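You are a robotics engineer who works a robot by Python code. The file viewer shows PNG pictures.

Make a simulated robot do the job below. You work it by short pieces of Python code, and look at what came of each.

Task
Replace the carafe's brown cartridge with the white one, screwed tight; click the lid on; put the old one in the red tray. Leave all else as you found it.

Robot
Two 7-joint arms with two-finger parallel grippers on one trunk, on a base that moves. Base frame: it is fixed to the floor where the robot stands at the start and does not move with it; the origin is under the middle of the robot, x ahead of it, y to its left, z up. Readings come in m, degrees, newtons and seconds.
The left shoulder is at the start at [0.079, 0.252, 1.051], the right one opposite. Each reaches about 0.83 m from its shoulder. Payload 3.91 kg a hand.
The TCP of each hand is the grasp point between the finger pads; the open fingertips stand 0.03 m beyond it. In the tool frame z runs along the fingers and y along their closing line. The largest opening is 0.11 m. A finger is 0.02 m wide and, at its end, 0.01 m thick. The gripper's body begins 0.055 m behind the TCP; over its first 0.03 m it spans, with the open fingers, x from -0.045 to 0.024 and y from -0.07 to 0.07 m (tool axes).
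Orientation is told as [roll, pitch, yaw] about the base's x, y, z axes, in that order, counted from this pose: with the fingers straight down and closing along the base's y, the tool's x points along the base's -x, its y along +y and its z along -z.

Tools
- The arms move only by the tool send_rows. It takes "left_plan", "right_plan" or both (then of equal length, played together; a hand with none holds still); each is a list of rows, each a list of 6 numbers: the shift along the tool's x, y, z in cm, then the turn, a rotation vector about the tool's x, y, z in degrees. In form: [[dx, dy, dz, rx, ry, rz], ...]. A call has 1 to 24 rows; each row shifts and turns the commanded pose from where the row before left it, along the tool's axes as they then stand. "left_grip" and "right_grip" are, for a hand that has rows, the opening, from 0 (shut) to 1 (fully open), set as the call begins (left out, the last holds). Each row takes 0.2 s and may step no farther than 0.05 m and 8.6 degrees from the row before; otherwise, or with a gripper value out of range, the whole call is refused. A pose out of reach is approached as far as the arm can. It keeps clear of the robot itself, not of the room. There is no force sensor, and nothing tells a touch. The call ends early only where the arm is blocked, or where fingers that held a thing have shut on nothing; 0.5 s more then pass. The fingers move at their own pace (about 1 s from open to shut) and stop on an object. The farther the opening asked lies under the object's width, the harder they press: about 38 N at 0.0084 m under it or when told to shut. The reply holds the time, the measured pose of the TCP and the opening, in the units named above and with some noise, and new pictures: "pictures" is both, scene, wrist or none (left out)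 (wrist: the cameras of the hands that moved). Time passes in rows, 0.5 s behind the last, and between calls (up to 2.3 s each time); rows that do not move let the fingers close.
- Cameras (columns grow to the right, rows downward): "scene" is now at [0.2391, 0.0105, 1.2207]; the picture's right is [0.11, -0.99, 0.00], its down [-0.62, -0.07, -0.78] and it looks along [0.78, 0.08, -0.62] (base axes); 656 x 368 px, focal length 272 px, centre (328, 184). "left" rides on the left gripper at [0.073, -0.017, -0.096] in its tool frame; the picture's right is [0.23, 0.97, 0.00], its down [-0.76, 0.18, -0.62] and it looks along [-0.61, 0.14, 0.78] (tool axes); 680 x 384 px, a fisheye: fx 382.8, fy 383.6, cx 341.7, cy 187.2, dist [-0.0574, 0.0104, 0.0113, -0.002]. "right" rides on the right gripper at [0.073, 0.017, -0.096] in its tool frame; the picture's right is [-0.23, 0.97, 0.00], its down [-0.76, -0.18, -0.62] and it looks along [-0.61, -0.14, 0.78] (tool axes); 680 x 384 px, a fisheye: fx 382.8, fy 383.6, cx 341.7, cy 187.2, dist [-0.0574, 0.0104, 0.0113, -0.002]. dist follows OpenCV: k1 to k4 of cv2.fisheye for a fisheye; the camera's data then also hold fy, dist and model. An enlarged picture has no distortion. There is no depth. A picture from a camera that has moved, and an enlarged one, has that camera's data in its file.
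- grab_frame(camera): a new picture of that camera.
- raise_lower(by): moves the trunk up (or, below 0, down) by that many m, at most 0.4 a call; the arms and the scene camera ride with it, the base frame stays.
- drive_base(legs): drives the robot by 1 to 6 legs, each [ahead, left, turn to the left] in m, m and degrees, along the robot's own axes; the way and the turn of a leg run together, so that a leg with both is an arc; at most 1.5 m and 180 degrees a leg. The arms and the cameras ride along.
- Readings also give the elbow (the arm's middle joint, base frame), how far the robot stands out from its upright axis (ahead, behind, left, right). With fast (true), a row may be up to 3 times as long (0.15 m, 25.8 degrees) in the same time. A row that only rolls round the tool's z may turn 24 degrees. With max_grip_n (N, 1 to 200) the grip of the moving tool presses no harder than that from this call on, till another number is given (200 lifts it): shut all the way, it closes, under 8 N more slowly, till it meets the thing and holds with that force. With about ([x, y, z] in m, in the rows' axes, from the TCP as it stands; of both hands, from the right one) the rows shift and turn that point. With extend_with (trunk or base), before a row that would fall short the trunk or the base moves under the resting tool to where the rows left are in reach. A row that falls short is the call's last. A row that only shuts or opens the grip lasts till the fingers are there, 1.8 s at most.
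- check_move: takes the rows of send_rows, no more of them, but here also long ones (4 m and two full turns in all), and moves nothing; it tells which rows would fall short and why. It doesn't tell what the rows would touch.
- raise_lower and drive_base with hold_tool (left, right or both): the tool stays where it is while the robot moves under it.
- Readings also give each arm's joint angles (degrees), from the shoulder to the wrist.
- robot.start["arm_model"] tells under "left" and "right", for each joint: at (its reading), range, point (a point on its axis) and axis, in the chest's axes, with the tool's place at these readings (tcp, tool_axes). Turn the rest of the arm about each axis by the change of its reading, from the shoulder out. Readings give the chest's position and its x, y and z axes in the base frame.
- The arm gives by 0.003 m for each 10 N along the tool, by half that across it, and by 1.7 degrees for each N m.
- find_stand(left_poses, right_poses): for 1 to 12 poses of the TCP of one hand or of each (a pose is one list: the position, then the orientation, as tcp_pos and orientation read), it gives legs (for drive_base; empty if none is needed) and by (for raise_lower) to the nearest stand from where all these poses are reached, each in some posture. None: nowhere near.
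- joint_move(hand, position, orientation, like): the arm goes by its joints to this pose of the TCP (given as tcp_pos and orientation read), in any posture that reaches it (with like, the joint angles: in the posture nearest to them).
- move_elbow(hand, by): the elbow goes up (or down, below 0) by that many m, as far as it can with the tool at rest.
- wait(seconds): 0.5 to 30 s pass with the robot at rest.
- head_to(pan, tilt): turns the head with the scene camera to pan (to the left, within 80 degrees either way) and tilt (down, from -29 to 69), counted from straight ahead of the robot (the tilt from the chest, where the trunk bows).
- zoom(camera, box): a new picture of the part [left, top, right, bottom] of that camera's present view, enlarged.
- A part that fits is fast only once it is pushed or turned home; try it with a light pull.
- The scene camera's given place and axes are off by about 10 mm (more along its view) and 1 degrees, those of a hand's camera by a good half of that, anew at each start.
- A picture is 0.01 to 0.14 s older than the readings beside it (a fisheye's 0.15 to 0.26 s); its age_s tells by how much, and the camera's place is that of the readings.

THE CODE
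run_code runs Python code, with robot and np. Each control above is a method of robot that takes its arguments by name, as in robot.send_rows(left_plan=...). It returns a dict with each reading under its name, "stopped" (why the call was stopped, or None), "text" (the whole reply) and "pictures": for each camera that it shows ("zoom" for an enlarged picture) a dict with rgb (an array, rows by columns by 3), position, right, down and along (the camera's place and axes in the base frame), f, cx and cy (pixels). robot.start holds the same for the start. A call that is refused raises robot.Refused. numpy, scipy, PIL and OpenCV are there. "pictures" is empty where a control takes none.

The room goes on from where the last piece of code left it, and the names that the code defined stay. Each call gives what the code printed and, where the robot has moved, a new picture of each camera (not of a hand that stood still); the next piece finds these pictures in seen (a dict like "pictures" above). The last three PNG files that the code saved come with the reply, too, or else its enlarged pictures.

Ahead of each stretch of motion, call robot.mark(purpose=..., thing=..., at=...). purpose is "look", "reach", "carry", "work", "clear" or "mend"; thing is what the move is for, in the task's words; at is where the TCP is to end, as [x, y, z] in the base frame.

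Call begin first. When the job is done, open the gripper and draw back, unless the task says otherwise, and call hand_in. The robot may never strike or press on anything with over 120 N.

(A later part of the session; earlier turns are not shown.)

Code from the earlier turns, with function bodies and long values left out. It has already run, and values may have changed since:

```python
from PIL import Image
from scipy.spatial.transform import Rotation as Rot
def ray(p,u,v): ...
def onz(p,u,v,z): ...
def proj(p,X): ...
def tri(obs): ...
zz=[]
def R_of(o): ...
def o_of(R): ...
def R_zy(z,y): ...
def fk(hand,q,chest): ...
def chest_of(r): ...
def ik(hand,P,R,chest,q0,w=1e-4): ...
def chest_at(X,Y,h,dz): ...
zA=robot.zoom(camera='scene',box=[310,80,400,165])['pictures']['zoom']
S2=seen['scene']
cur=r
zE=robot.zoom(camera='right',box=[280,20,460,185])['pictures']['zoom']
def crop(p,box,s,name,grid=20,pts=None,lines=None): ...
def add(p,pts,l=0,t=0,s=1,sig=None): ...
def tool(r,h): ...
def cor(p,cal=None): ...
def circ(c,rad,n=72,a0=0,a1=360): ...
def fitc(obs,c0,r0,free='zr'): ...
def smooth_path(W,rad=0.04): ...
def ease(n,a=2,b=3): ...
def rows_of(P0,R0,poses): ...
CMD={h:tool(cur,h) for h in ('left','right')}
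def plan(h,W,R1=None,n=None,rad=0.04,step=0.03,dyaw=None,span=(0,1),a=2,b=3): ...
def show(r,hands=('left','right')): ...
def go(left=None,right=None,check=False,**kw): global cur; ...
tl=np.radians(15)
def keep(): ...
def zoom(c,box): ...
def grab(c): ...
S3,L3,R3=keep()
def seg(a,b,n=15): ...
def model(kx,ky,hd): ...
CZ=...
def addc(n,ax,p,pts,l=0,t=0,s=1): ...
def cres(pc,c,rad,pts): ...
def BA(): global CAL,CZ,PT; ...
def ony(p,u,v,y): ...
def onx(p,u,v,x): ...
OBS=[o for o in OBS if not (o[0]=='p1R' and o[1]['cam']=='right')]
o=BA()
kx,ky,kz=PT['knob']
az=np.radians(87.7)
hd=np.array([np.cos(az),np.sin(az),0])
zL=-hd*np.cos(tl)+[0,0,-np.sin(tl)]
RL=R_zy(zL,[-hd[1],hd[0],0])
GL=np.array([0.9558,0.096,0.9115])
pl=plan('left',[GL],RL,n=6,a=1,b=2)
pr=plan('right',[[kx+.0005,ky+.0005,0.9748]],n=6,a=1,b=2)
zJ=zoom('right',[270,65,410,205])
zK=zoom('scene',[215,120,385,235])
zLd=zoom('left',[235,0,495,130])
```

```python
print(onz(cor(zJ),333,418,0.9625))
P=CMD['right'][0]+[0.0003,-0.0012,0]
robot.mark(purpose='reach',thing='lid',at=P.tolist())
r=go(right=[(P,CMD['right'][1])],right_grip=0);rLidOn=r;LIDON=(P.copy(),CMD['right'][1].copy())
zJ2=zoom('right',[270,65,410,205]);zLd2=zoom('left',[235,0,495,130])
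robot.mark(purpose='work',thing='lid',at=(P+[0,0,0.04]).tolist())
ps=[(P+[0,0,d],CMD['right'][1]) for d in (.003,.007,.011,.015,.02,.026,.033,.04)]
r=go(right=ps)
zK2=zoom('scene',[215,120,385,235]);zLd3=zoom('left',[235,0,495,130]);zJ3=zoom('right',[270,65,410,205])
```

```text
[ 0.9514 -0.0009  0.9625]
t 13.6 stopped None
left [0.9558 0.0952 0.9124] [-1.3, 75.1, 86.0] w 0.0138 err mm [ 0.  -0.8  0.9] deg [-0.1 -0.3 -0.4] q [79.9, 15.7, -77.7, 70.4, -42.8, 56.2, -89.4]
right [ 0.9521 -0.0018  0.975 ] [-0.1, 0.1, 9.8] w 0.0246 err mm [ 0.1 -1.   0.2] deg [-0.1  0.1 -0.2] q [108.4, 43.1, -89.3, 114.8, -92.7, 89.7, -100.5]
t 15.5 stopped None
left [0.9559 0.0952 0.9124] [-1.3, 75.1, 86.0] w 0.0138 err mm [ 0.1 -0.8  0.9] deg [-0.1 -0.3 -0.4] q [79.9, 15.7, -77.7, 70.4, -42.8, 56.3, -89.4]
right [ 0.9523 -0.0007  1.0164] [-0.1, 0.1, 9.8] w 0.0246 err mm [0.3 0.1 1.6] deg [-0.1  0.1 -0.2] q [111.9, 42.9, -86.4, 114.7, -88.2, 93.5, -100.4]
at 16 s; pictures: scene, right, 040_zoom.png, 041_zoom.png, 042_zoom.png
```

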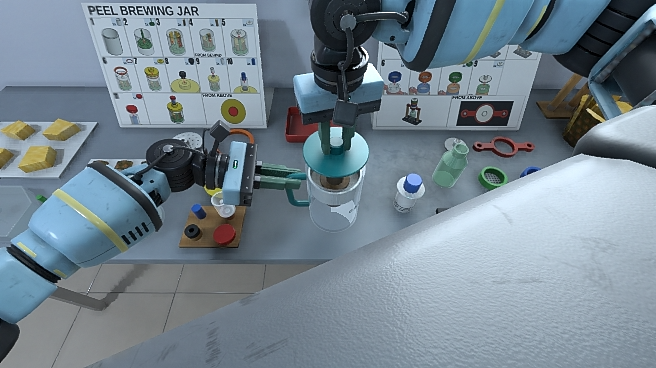

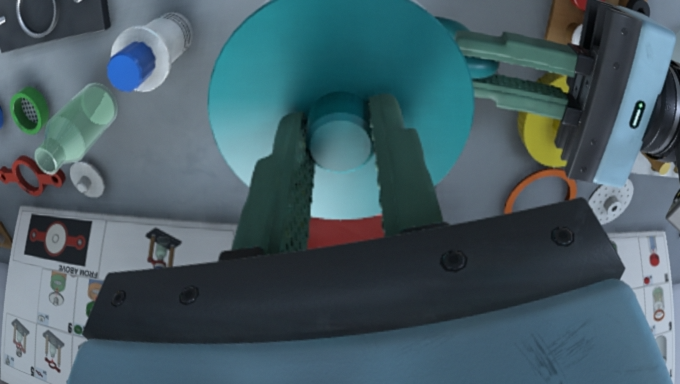

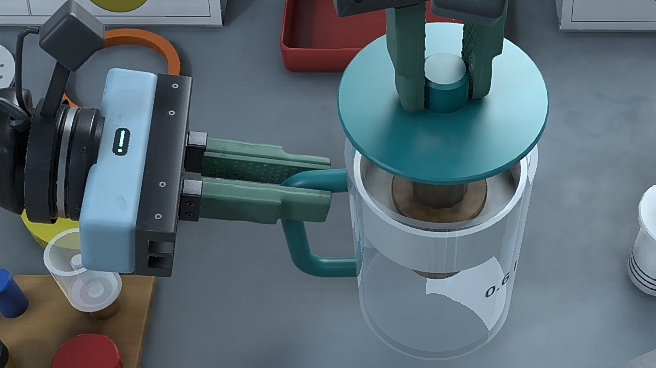

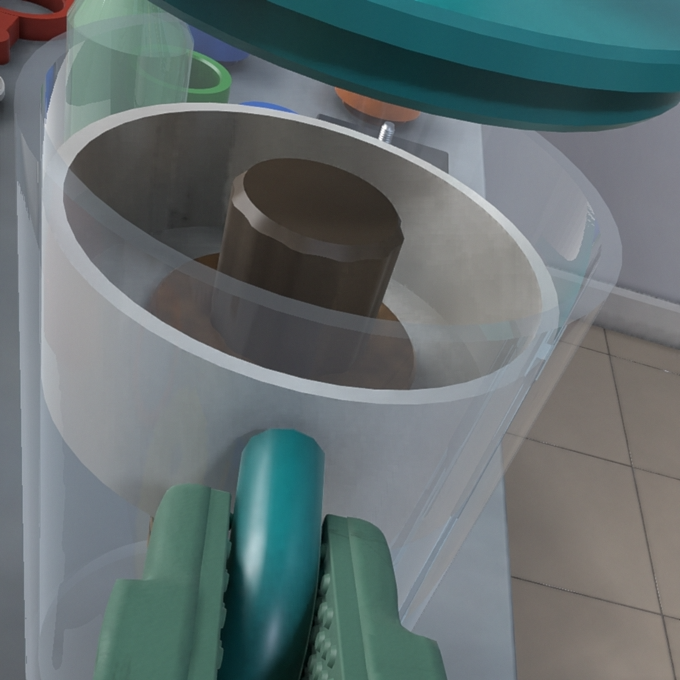

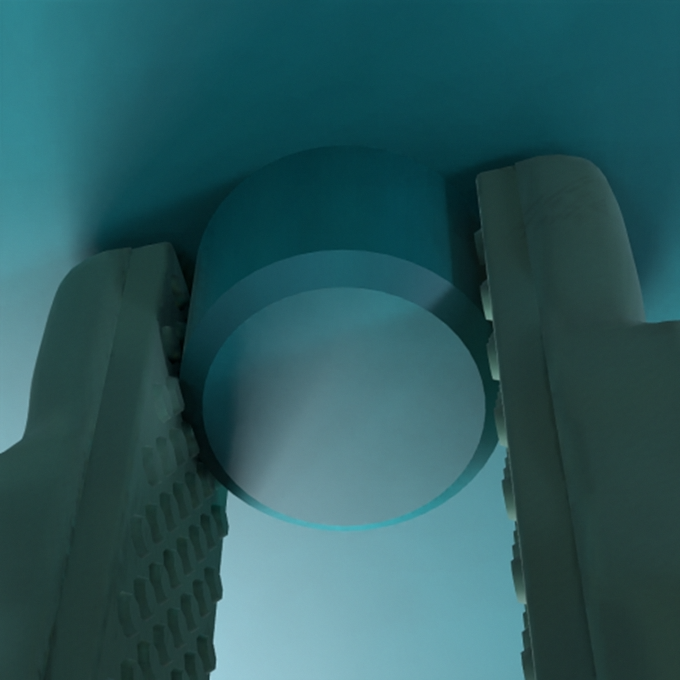

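```python
print('plug bottom',fitc([(zLd3,[(160,3),(300,68),(450,118),(570,131),(660,112)])],[kx+.0003,ky,.97],.048))
print('plug bottom r=.049',fitc([(zLd3,[(160,3),(300,68),(450,118),(570,131),(660,112)])],[kx+.0003,ky,.97],.049,'z'))
print('plug in place',fitc([(zLd,[(85,217),(150,270),(300,342),(420,361),(500,352)])],[kx,ky,.93],.048))
print('old top',fitc([(zLd3,[(243,185),(290,158),(360,178),(402,223),(360,243),(290,224)])],[kx,ky,.93],.015))
print('funnel top outer',fitc([(zLd3,[(45,195),(200,103),(400,145),(558,310),(400,404),(200,355)])],[kx,ky,.92],.05))
print('funnel top inner',fitc([(zLd3,[(63,190),(200,110),(400,152),(543,305),(400,391),(200,340)])],[kx,ky,.92],.05))
print('old flange',fitc([(zK2,[(391,185),(440,223),(487,187)])],[kx,ky,.9],.028))
print('cam housing',onz(cor(zK),428,95,1.08),onz(cor(zK),493,104,1.08))
LS=np.array([1.08,-0.115,0.828])
pr=plan('right',[[1.075,-0.11,1.02],LS],dyaw=-125,rad=0.05,span=(0,0.93),step=0.03)
print(len(pr));go(right=pr,check=True)
for P,R in pr: print(P,o_of(R)[2].round(),np.hypot(P[0]-kx,P[1]-ky).round(3))
Image.fromarray(np.hstack([zJ2['rgb'],zLd2['rgb']])).save('a.png')
```

```text
plug bottom (array([ 0.9515, -0.0001,  0.9685,  0.0488]), 0.0008)
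plug bottom r=.049 (array([ 0.9515, -0.0001,  0.9686,  0.049 ]), 0.0009)
plug in place (array([ 0.9512, -0.0001,  0.9342,  0.0485]), 0.0012)
old top (array([ 0.9512, -0.0001,  0.9332,  0.0146]), 0.0013)
funnel top outer (array([ 0.9512, -0.0001,  0.9272,  0.0502]), 0.0013)
funnel top inner (array([ 0.9512, -0.0001,  0.9272,  0.0469]), 0.0011)
old flange (array([ 0.9512, -0.0001,  0.9052,  0.0288]), 0.0005)
cam housing [0.8646 0.0192 1.08  ] [ 0.8577 -0.0044  1.08  ]
19
every row is in reach
[ 0.9571 -0.0053  1.015 ] 7.0 0.008
[ 0.9673 -0.0144  1.0154] 2.0 0.022
[ 0.9826 -0.028   1.0161] -6.0 0.042
[ 0.9979 -0.0416  1.0167] -14.0 0.062
[ 1.0133 -0.0552  1.0174] -23.0 0.083
[ 1.0286 -0.0688  1.018 ] -31.0 0.103
[ 1.0439 -0.0824  1.0183] -39.0 0.124
[ 1.0587 -0.0955  1.0136] -47.0 0.144
[ 1.0701 -0.1057  1.0005] -55.0 0.159
[ 1.0754 -0.1105  0.9814] -63.0 0.166
[ 1.0765 -0.1115  0.961 ] -71.0 0.168
[ 1.0771 -0.1121  0.9406] -80.0 0.168
[ 1.0776 -0.1126  0.9201] -88.0 0.169
[ 1.0781 -0.1131  0.8996] -96.0 0.17
[ 1.0787 -0.1137  0.8792] -104.0 0.171
[ 1.0792 -0.1142  0.8587] -112.0 0.171
[ 1.0796 -0.1146  0.8433] -115.0 0.172
[ 1.0799 -0.1149  0.8331] -115.0 0.172
[ 1.08  -0.115  0.828] -115.0 0.173
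at 16 s; pictures: scene, a.png
```

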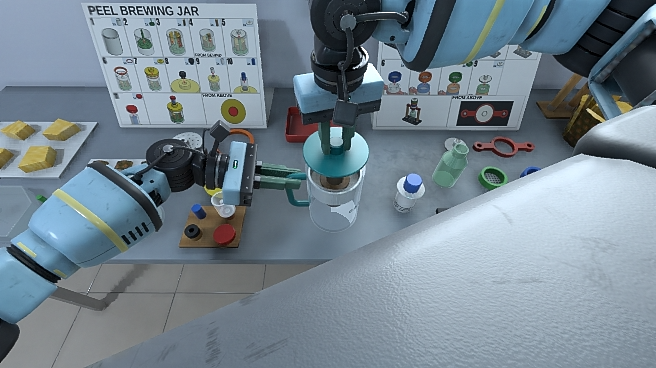

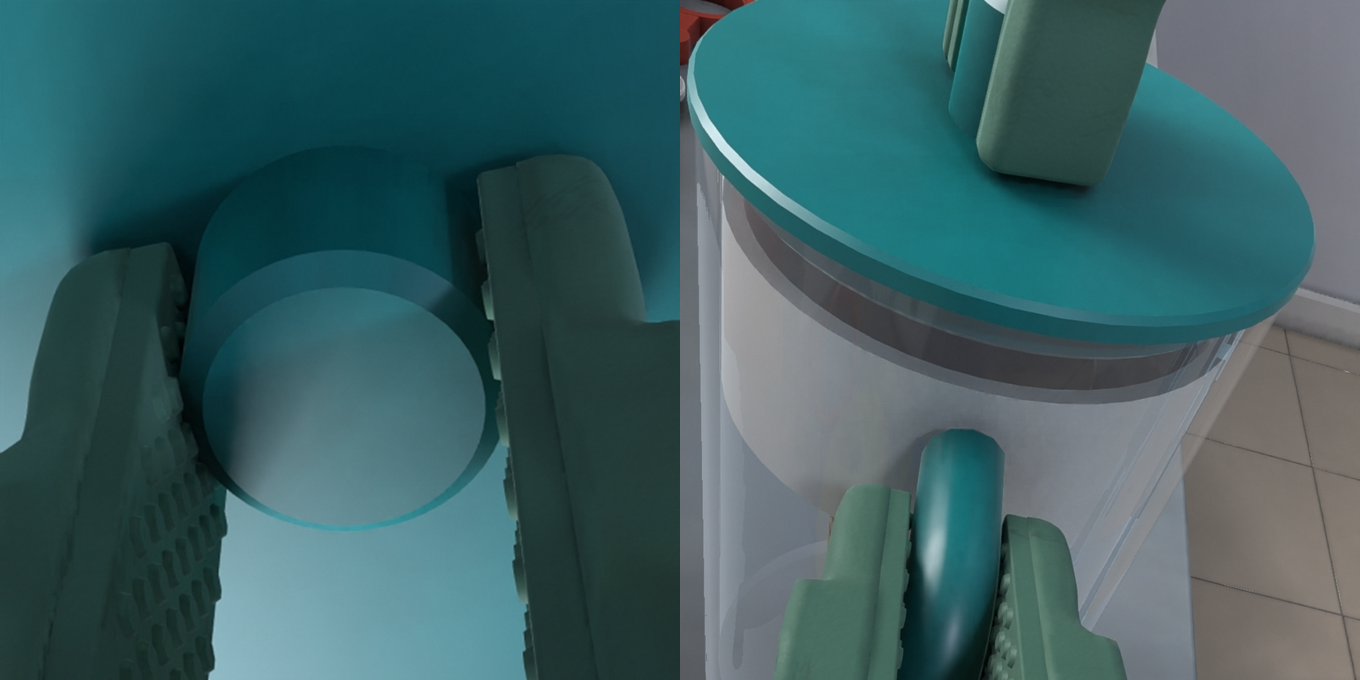

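```python
LS=np.array([1.08,-0.115,0.8225])
robot.mark(purpose='carry',thing='lid',at=LS.tolist())
pr=plan('right',[[1.075,-0.11,1.02],LS+[0,0,.003]],dyaw=-125,rad=0.05,span=(0,0.93),step=0.03)
pr.append((LS,pr[-1][1]))
r=go(right=pr);rLidDown=r
zJ4=zoom('right',[270,65,410,205]);zM=zoom('scene',[335,110,455,200])
```

```text
t 20.0 stopped None
left [0.9559 0.0952 0.9124] [-1.3, 75.1, 86.0] w 0.0138 err mm [ 0.1 -0.8  0.9] deg [-0.1 -0.3 -0.4] q [79.8, 15.7, -77.7, 70.3, -42.8, 56.3, -89.5]
right [ 1.0799 -0.1134  0.8244] [0.0, -0.1, -114.8] w 0.0246 err mm [-0.1  1.6  1.9] deg [-0.1  0.   0.2] q [94.3, 48.7, -93.6, 85.8, -100.6, 72.8, -8.5]
at 20 s; pictures: scene, right, 047_zoom.png, 048_zoom.png
```

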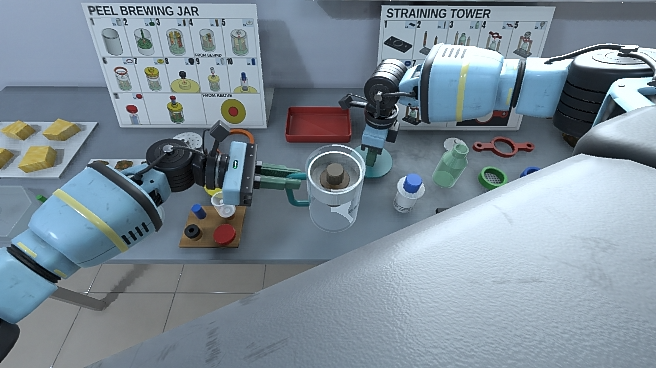

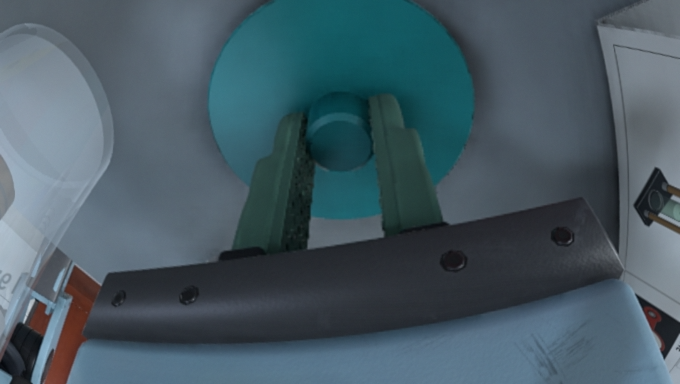

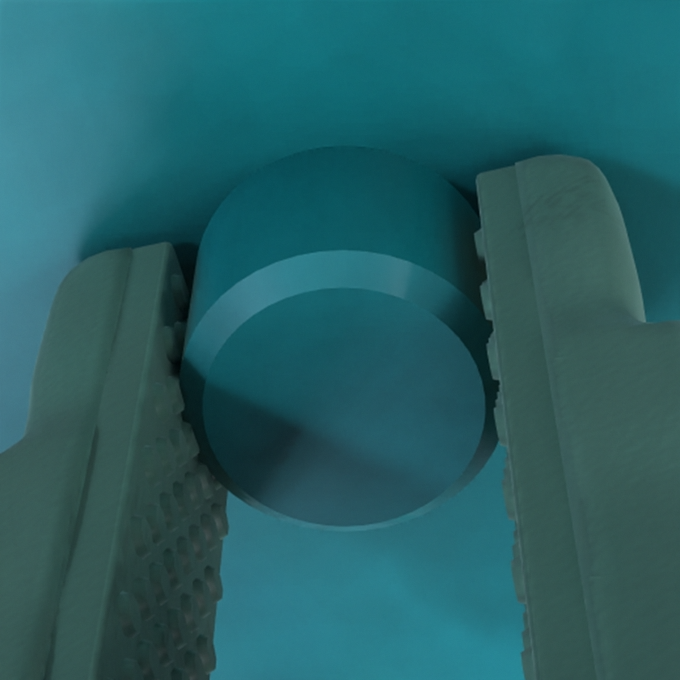

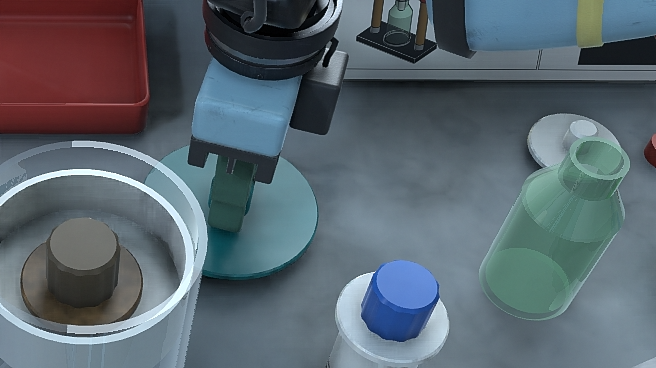

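```python
zOldS=zoom('scene',[295,135,375,205]);zOldL=zoom('left',[235,0,495,130]);LOld=grab('left')
robot.mark(purpose='clear',thing='lid',at=LS.tolist())
r=go(right=[CMD['right']],right_grip=0.44)
zJ5=zoom('right',[270,65,410,205]);rLidRel=r
tgt=np.array([kx,ky,1.0])
robot.mark(purpose='reach',thing='brown cartridge',at=tgt.tolist())
pr=plan('right',[[1.078,-0.113,1.02],[kx,ky,1.03],tgt],dyaw=-135,rad=[0.05,0.03],span=(0.08,0.98),step=0.035)
print(len(pr))
for P,R in pr: print(P,o_of(R)[2].round(),np.hypot(P[0]-kx,P[1]-ky).round(3))
t=robot.check_move(right_plan=rows_of(*CMD['right'],pr))['text'];print(t)
if t.startswith('every'): r=go(right=pr);print(r['text'])
```

```text
t 20.5 stopped None
left [0.9559 0.0952 0.9124] [-1.3, 75.1, 86.0] w 0.0138 err mm [ 0.1 -0.8  0.9] deg [-0.1 -0.3 -0.4] q [79.8, 15.7, -77.7, 70.3, -42.8, 56.3, -89.5]
right [ 1.0798 -0.1134  0.8245] [0.0, -0.1, -114.8] w 0.0487 err mm [-0.2  1.6  2. ] deg [-0.1  0.   0.2] q [94.3, 48.8, -93.6, 85.8, -100.6, 72.8, -8.5]
21
[ 1.0799 -0.1149  0.8291] -115.0 0.172
[ 1.0798 -0.1148  0.8424] -115.0 0.172
[ 1.0796 -0.1146  0.8623] -119.0 0.172
[ 1.0794 -0.1144  0.8822] -127.0 0.172
[ 1.0792 -0.1142  0.9021] -135.0 0.171
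[ 1.079 -0.114  0.922] -144.0 0.171
[ 1.0788 -0.1138  0.9419] -152.0 0.171
[ 1.0786 -0.1136  0.9618] -160.0 0.171
[ 1.0778 -0.1129  0.9817] -168.0 0.17
[ 1.0732 -0.1087  1.0004] -176.0 0.163
[ 1.0629 -0.0996  1.0146] 176.0 0.15
[ 1.0491 -0.0873  1.0215] 168.0 0.131
[ 1.0343 -0.0741  1.0234] 160.0 0.111
[ 1.0195 -0.0609  1.0246] 152.0 0.091
[ 1.0046 -0.0477  1.0258] 143.0 0.072
[ 0.9898 -0.0345  1.027 ] 135.0 0.052
[ 0.975  -0.0212  1.0281] 127.0 0.032
[ 0.9604 -0.0083  1.0254] 119.0 0.012
[ 0.9531 -0.0018  1.0146] 113.0 0.003
[ 0.9514 -0.0003  1.005 ] 110.0 0.0
[ 0.9512 -0.0001  1.    ] 110.0 0.0
every row is in reach
t 25.1 stopped None
left [0.9559 0.0953 0.9124] [-1.3, 75.1, 86.0] w 0.0138 err mm [ 0.1 -0.7  0.9] deg [-0.1 -0.3 -0.4] q [80.0, 15.8, -77.7, 70.5, -42.8, 56.2, -89.3]
right [0.9511 0.0008 1.0002] [0.0, 0.0, 110.0] w 0.0487 err mm [-0.1  0.9  0.2] deg [ 0. -0. -0.] q [109.4, 43.0, -85.8, 115.0, -90.5, 93.0, 159.6]
t: 25.1
left_tcp_pos: [0.9559, 0.0953, 0.9124]
left_orientation: [-1.3, 75.1, 86.0]
left_grip_width: 0.0138
left_joint angles: [80.0, 15.8, -77.7, 70.5, -42.8, 56.2, -89.3]
left_elbow: [0.709, 0.4333, 1.0138]
right_tcp_pos: [0.9511, 0.0008, 1.0002]
right_orientation: [0.0, 0.0, 110.0]
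right_grip_width: 0.0487
right_joint angles: [109.4, 43.0, -85.8, 115.0, -90.5, 93.0, 159.6]
right_elbow: [0.9204, -0.3066, 1.1768]
right joints allow a turn about the tool's z of: [10.0, -330.0]
trunk travel left (down, up): [-0.443, 0.072]
robot x, y, heading: [0.4808, 0.0359, 17.8]
stands out: [0.585, 0.28, 0.389, 0.522]
chest position: [0.5125, 0.0431, 1.1914]
chest axes: [[0.8849, 0.2818, -0.3708], [-0.3034, 0.9529, 0.0], [0.3534, 0.1125, 0.9287]]
head pan, tilt: [-24.0, 55.0]
at 25 s; pictures: scene, right, 050_zoom.png, 051_zoom.png, 054_zoom.png
```

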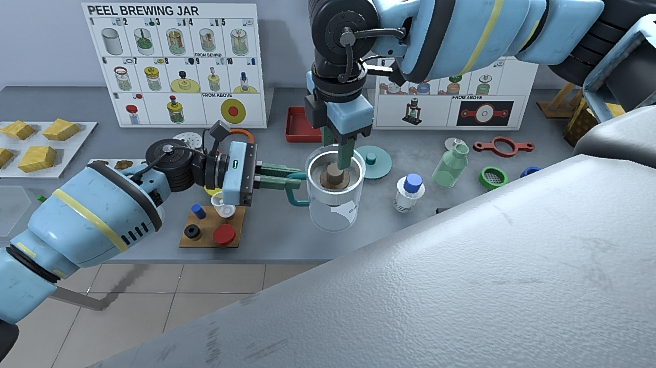

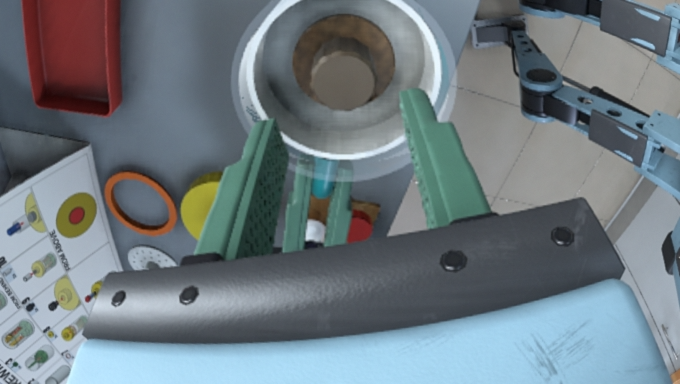

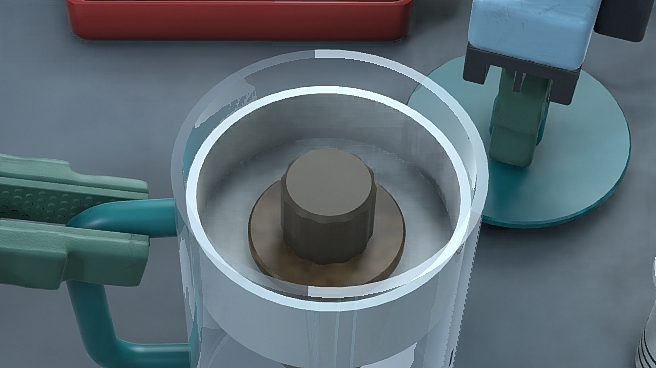

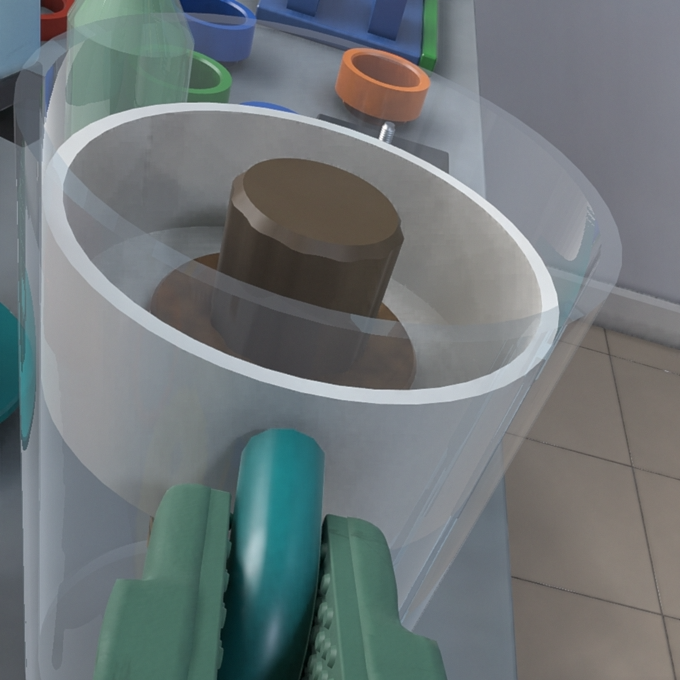

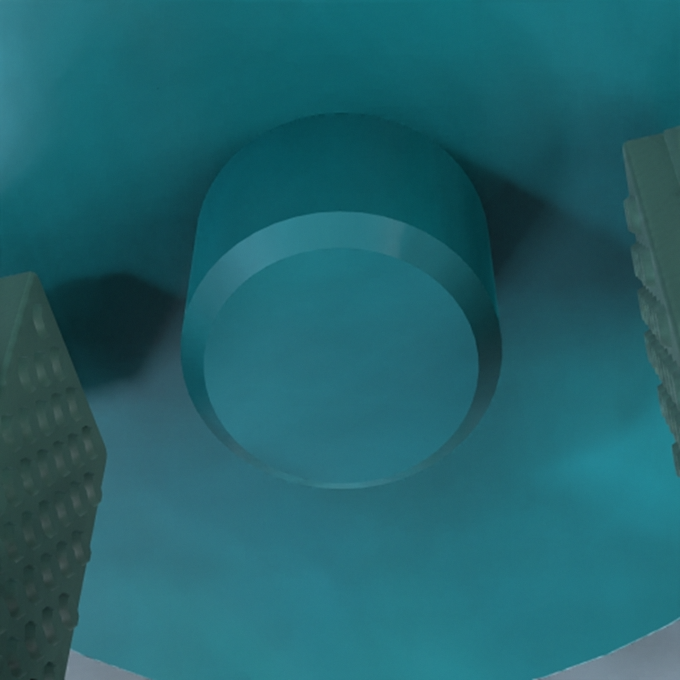

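```python
S5,_,R5=keep();r5=cur
zN=zoom('right',[270,0,410,135]);zO=zoom('scene',[335,125,435,215]);zP=zoom('right',[0,0,230,230])
```

```text
at 25 s; pictures: 058_zoom.png, 059_zoom.png, 060_zoom.png
```

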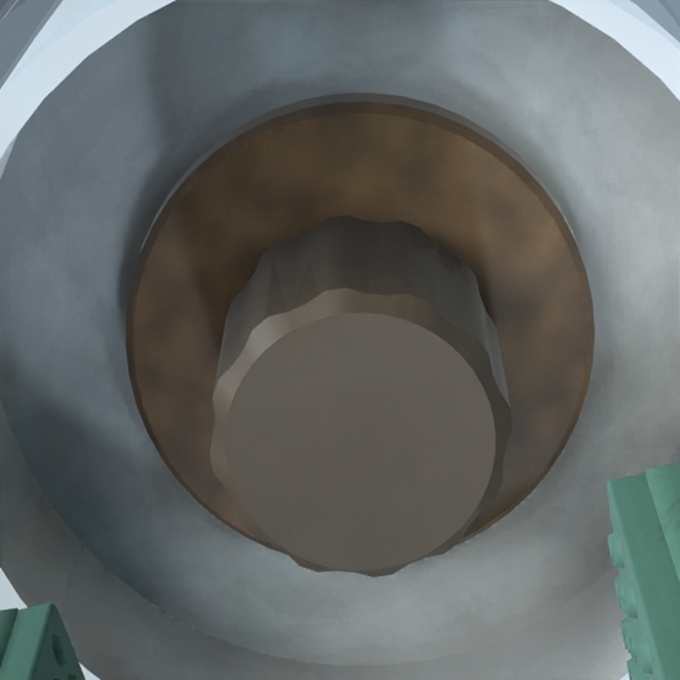

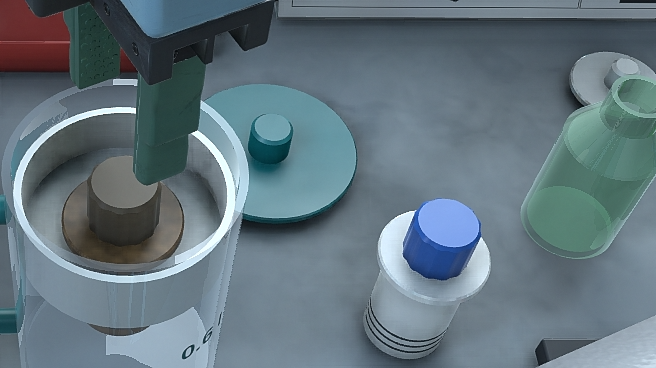

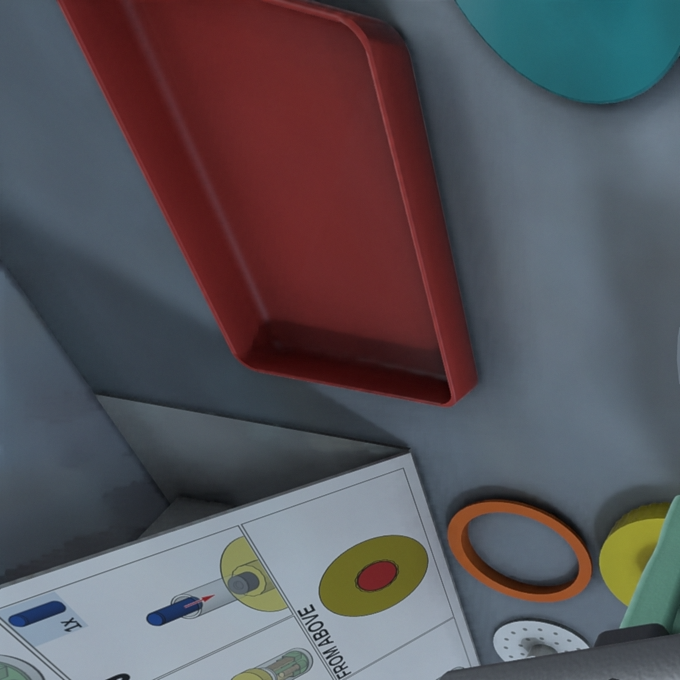

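```python
add(zP,dict(p1R=(411,453),p1c=(378,576)));add(S2,dict(p1c=(293,205)),160,60,4);add(zz[1],dict(p1c=(431,63)))
add(zO,dict(lidT=(271,128.5)));add(zJ5,dict(lidT=(341,372)))
add(zN,dict(otop=(361,448)));add(zOldS,dict(otop=(330,179)));add(zOldL,dict(otop=(323,198)))
add(zJ,dict(knob=(333,418)))
addc('ktop','knob',zJ,[(191,410),(474,412),(333,293),(333,531)])
addc('kbase','knob',zJ,[(335,151)])
addc('otop','knob',zN,[(226,441),(496,441),(361,312),(361,571)])
addc('otop','knob',zOldS,[(287,180),(373,180),(330,149),(330,211)])
addc('otop','knob',zOldL,[(243,183),(290,157),(360,177),(402,222),(360,245),(290,228)])
addc('ofl','knob',zN,[(362,112),(134,335),(587,330),(200,176),(520,172)])
addc('ofl','knob',zOldS,[(250,230),(404,228)]);addc('ofl','knob',zOldL,[(152,300),(175,266),(215,253),(400,325)])
addc('ftop','knob',zOldS,[(186,197),(471,197),(330,86),(330,311)]);addc('ftop','knob',zOldL,[(46,195),(200,102),(558,312),(400,404),(200,355)])
addc('ftop','knob',R5,[(345,160),(246,60),(446,60)])
CZ.update(otop=[.933,.015],ofl=[.905,.028],ftop=[.927,.05])
o=BA();print(o['knob'],o['otop'],o['blue'],o['lidT'],CZ)
print({n:PT[n] for n in ('bFR','bBR','p1R','p2L','p2R','plate')})
```

```text
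rms 0.8351010748466456 bad [('p1R', 'left', array([-0.2, -2.9]))] circ max 5.235816433487382
scene [0.0034 0.0082 0.0112] [-0.0096  0.35   -0.4313] [0.0009 0.0012 0.0016]
left [ 0.0009 -0.0033  0.006 ] [ 0.0137  0.0512 -0.5317] [0.0005 0.001  0.0014]
right [-0.0005  0.0035 -0.0051] [-0.5318 -0.3945  0.0094] [0.0003 0.0007 0.0012]
(array([ 0.9513, -0.001 ,  0.9628]), array([0.0002, 0.0002, 0.0011])) (array([ 0.9512, -0.0012,  0.9317]), array([0.0003, 0.0003, 0.001 ])) (array([ 0.9523, -0.1661,  0.875 ]), array([0.0006, 0.0005, 0.0014])) (array([ 1.0791, -0.1109,  0.806 ]), array([0.0005, 0.0006, 0.0016])) {'base': array([0.7771, 0.0551]), 'cb': array([0.776 , 0.0225]), 'fl': array([0.8473, 0.0282]), 'ftop': array([0.9254, 0.0498]), 'fun': array([0.8846, 0.0504]), 'kbase': array([0.9437, 0.0131]), 'ktop': array([0.963 , 0.0109]), 'lid': array([0.9426, 0.0546]), 'lidlow': array([0.9344, 0.0535]), 'ofl': array([0.9047, 0.0276]), 'old': array([0.8304, 0.0226]), 'otop': array([0.9315, 0.0148])}
{'bFR': array([0.8867, 0.2088, 0.7766]), 'bBR': array([0.9822, 0.198 , 0.7795]), 'p1R': array([1.2392, 0.1577, 0.7789]), 'p2L': array([ 1.2042, -0.146 ,  0.7764]), 'p2R': array([ 1.1587, -0.5612,  0.7803]), 'plate': array([1.1438, 0.3603, 0.7763])}
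at 25 s; pictures: none, as the robot has not moved
```

```python
kx,ky=0.9513,-0.001;bx,by,bz=PT['blue']
GO=np.array([kx+.0001,ky-.0006,0.938])
robot.mark(purpose='reach',thing='brown cartridge',at=GO.tolist())
r=go(right=plan('right',[GO],n=6,a=1,b=2))
r=go(right=[CMD['right']],right_grip=0);rOldGrip=r
zQ0=zoom('right',[250,40,430,220]);zL0=zoom('left',[235,0,495,130])
def roll(angles,dz=0):
    P,R=CMD['right'];c=np.cumsum(angles)
    return [(P+[0,0,dz*a/c[-1]],Rot.from_euler('z',a,degrees=True).as_matrix()@R) for a in c]
robot.mark(purpose='work',thing='brown cartridge',at=GO.tolist())
r=go(right=roll([5,10,15,20,20,20,20,10]))
zQ1=zoom('right',[250,40,430,220]);zL1=zoom('left',[235,0,495,130]);zS1=zoom('scene',[200,100,400,240])
Image.fromarray(np.vstack([np.hstack([zQ0['rgb'],zQ1['rgb']]),np.hstack([zL0['rgb'],zL1['rgb']])])).save('a.png');Image.fromarray(zS1['rgb']).save('b.png')
```

```text
t 26.7 stopped None
left [0.956  0.0953 0.9124] [-1.3, 75.1, 86.1] w 0.0138 err mm [ 0.2 -0.7  0.9] deg [-0.1 -0.3 -0.3] q [79.7, 15.6, -77.7, 70.2, -42.8, 56.3, -89.6]
right [ 0.9505 -0.0016  0.9378] [0.0, -0.1, 110.1] w 0.0487 err mm [-0.9 -0.  -0.2] deg [0.1 0.  0.1] q [103.6, 43.2, -90.4, 114.5, -97.8, 87.1, 159.2]
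t 27.7 stopped None
left [0.9557 0.095  0.9124] [-1.2, 75.1, 85.8] w 0.0138 err mm [-0.1 -1.   0.9] deg [-0.1 -0.3 -0.7] q [79.8, 15.6, -77.7, 70.1, -42.8, 56.5, -89.6]
right [ 0.952  -0.0012  0.9388] [-0.1, -0.1, 109.9] w 0.0329 err mm [0.6 0.4 0.8] deg [ 0.1 -0.1 -0.1] q [103.6, 43.2, -90.3, 114.5, -97.9, 87.0, 159.4]
t 29.9 stopped None
left [0.9564 0.0954 0.9126] [-1.2, 75.0, 86.1] w 0.0138 err mm [ 0.6 -0.6  1.1] deg [-0.  -0.3 -0.4] q [79.8, 15.5, -77.8, 70.2, -42.8, 56.3, -89.5]
right [ 0.9509 -0.0011  0.9409] [-0.2, -0.1, -129.5] w 0.0329 err mm [-0.5  0.5  2.9] deg [0.1 0.2 0.5] q [106.6, 42.8, -93.8, 114.0, -96.1, 84.8, 38.8]
at 30 s; pictures: scene, right, a.png, b.png
```

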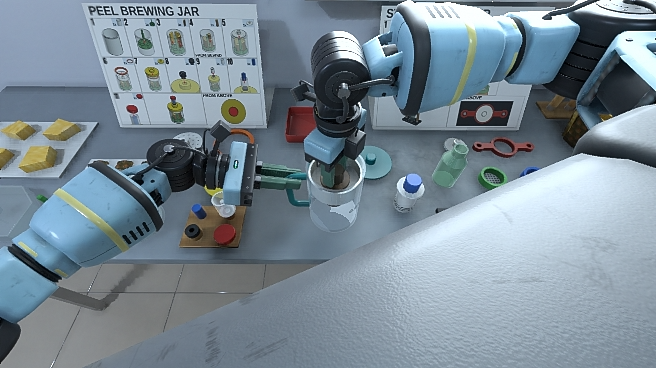

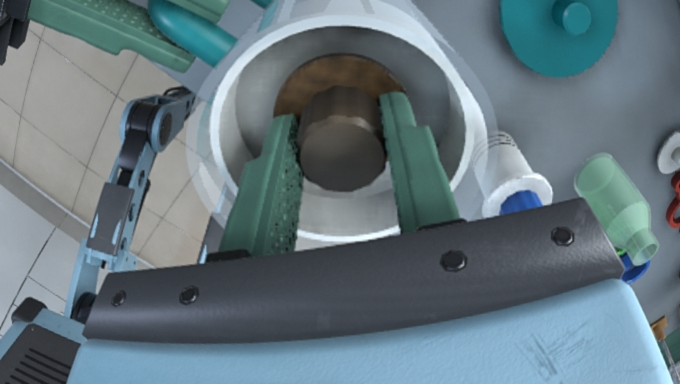

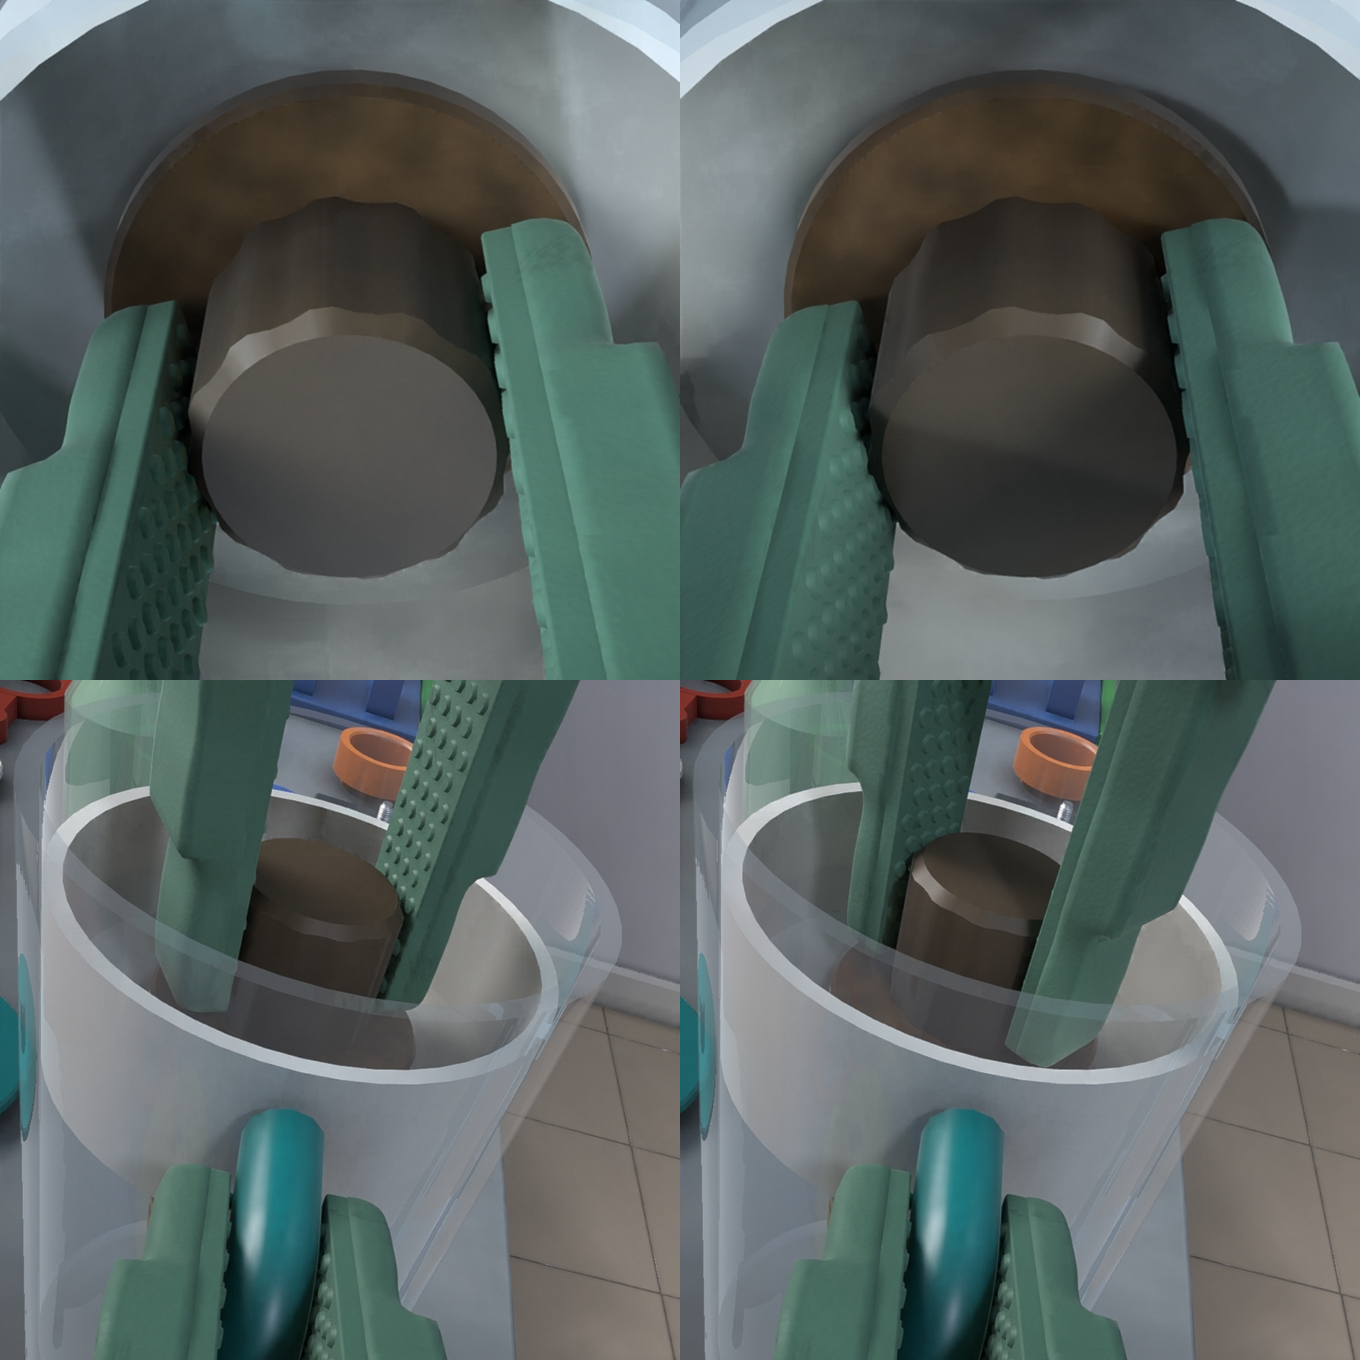

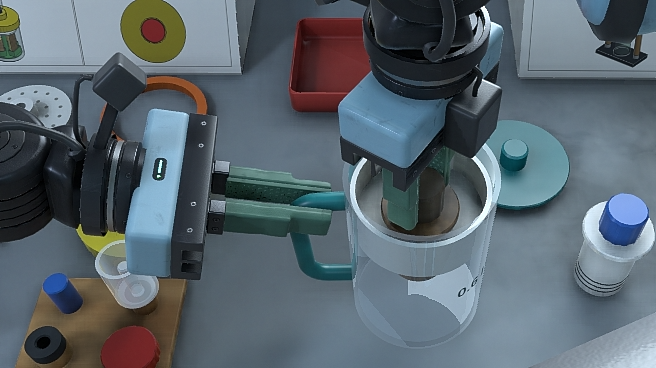

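```python
def roll2(angles,dzs):
    P,R=CMD['right']
    return [(P+[0,0,d],Rot.from_euler('z',a,degrees=True).as_matrix()@R) for a,d in zip(np.cumsum(angles),np.cumsum(dzs))]
robot.mark(purpose='work',thing='brown cartridge',at=(GO+[0,0,.01]).tolist())
A=[8,15,20,20,20,20,20,20,20,20,15,7]
try:
    ps=roll(A,0.0055);ps+=[(ps[-1][0]+[0,0,d],ps[-1][1]) for d in (.002,.004)]
    r=go(right=ps);HELIX=True
except robot.Refused as e:
    print(e);HELIX=False
    ps=roll2([8,16,20,20,20,8,20,20,20,20,20,8,5,0],[.003,0,0,0,0,.0018,0,0,0,0,0,.001,.0015,.0022])
    r=go(right=ps)
zQ2=zoom('right',[250,40,430,220]);zL2=zoom('left',[235,0,495,130]);zS2=zoom('scene',[200,100,400,240])
Image.fromarray(np.hstack([zQ2['rgb'],zL2['rgb']])).save('a.png');Image.fromarray(zS2['rgb']).save('b.png')
```

```text
t 32.9 stopped None
left [0.9569 0.0954 0.9132] [-0.9, 75.4, 86.6] w 0.0138 err mm [ 1.1 -0.6  1.7] deg [-0.4 -0.2 -0.2] q [79.9, 15.8, -77.5, 70.8, -42.6, 55.9, -89.2]
right [ 0.9522 -0.0011  0.9418] [-0.2, 0.4, 75.0] w 0.0329 err mm [ 0.8  0.5 -5.7] deg [-0.4 -0.1  0. ] q [112.2, 42.5, -99.4, 114.4, -93.6, 82.0, -165.2]
at 33 s; pictures: scene, right, a.png, b.png
```

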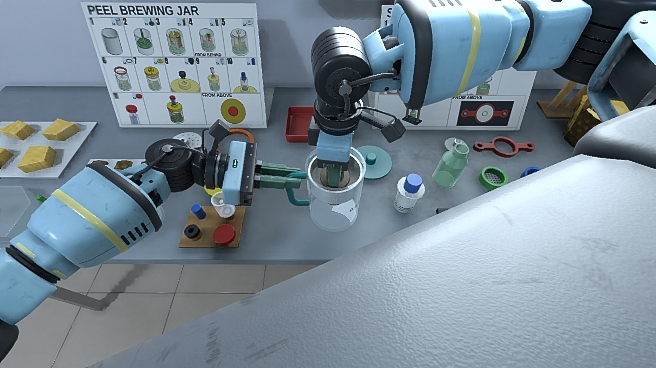

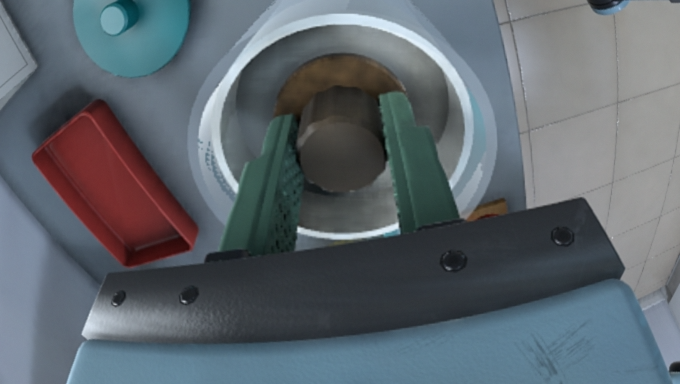

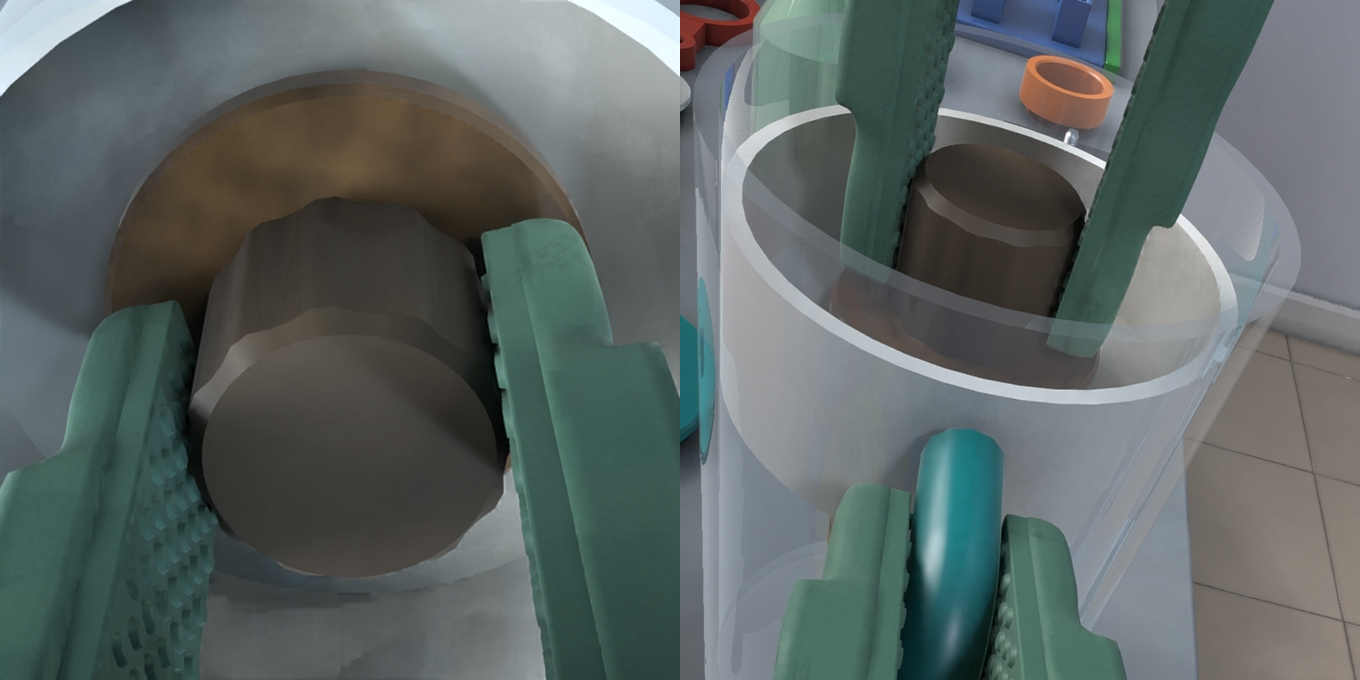

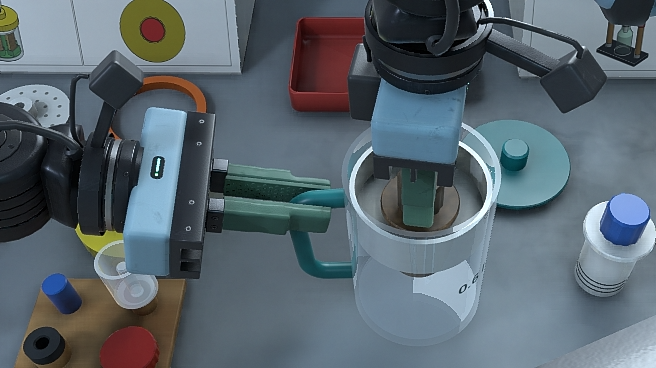

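```python
P=np.array([GO[0],GO[1],0.9412])
robot.mark(purpose='work',thing='brown cartridge',at=P.tolist())
r=go(right=[(P,CMD['right'][1])])
r=go(right=[CMD['right']],right_grip=0.42)
r=go(right=roll([-10,-20]+[-23.75]*8+[-14,-6]))
r=go(right=[CMD['right']],right_grip=0);rOldGrip2=r
zQ3=zoom('right',[250,40,430,220]);zL3=zoom('left',[235,0,495,130])
r=go(right=roll([8,16,20,20,20,20,14,7],0.0045))
zQ4=zoom('right',[250,40,430,220]);zL4=zoom('left',[235,0,495,130])
Image.fromarray(np.vstack([np.hstack([zQ3['rgb'],zQ4['rgb']]),np.hstack([zL3['rgb'],zL4['rgb']])])).save('a.png')
```

```text
t 33.5 stopped None
left [0.956  0.0951 0.912 ] [-1.3, 75.1, 86.2] w 0.0138 err mm [ 0.2 -0.9  0.5] deg [-0.1 -0.3 -0.2] q [79.9, 15.8, -77.6, 70.7, -42.8, 55.9, -89.3]
right [ 0.9521 -0.0021  0.9417] [-0.1, 0.1, 74.9] w 0.0329 err mm [ 0.7 -0.5  0.5] deg [-0.1 -0.1 -0.1] q [111.8, 42.6, -99.4, 114.5, -94.0, 81.6, -165.0]
t 34.1 stopped None
left [0.9559 0.095  0.912 ] [-1.3, 75.1, 86.2] w 0.0138 err mm [ 0.1 -1.   0.5] deg [-0.1 -0.3 -0.2] q [79.9, 15.9, -77.6, 70.7, -42.9, 55.9, -89.2]
right [ 0.9523 -0.0019  0.9419] [-0.1, 0.0, 74.9] w 0.0467 err mm [ 0.9 -0.3  0.7] deg [-0.  -0.1 -0.1] q [111.8, 42.6, -99.3, 114.5, -94.0, 81.6, -165.1]
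t 36.9 stopped None
left [0.9559 0.095  0.912 ] [-1.3, 75.1, 86.2] w 0.0138 err mm [ 0.1 -1.   0.5] deg [-0.1 -0.3 -0.2] q [79.8, 15.8, -77.6, 70.7, -42.8, 55.9, -89.3]
right [ 0.9521 -0.0002  0.9406] [0.1, -0.2, -165.0] w 0.0467 err mm [ 0.7  1.4 -0.6] deg [-0.1  0.2  0. ] q [106.6, 43.0, -93.2, 114.2, -96.0, 85.4, 74.3]
t 37.4 stopped None
left [0.9558 0.0946 0.912 ] [-1.2, 75.0, 86.5] w 0.0138 err mm [ 0.  -1.4  0.5] deg [-0.  -0.3 -0. ] q [79.9, 15.8, -77.7, 70.7, -42.9, 55.8, -89.2]
right [ 0.9513 -0.0006  0.9414] [-0.1, -0.2, -165.0] w 0.0328 err mm [-0.1  1.   0.2] deg [ 0.   0.2 -0. ] q [106.6, 43.0, -93.1, 114.2, -95.9, 85.4, 74.3]
t 39.4 stopped None
left [0.9561 0.0946 0.9131] [-0.9, 75.1, 86.8] w 0.0138 err mm [ 0.3 -1.4  1.6] deg [-0.1 -0.2 -0. ] q [79.7, 15.6, -77.7, 70.4, -42.7, 56.0, -89.4]
right [ 0.952  -0.0019  0.9429] [-0.3, -0.1, -39.8] w 0.0328 err mm [ 0.6 -0.3 -2.8] deg [-0.3  0.1  0.2] q [109.2, 42.6, -96.3, 114.1, -94.8, 83.8, -50.5]
at 39 s; pictures: scene, right, a.png
```

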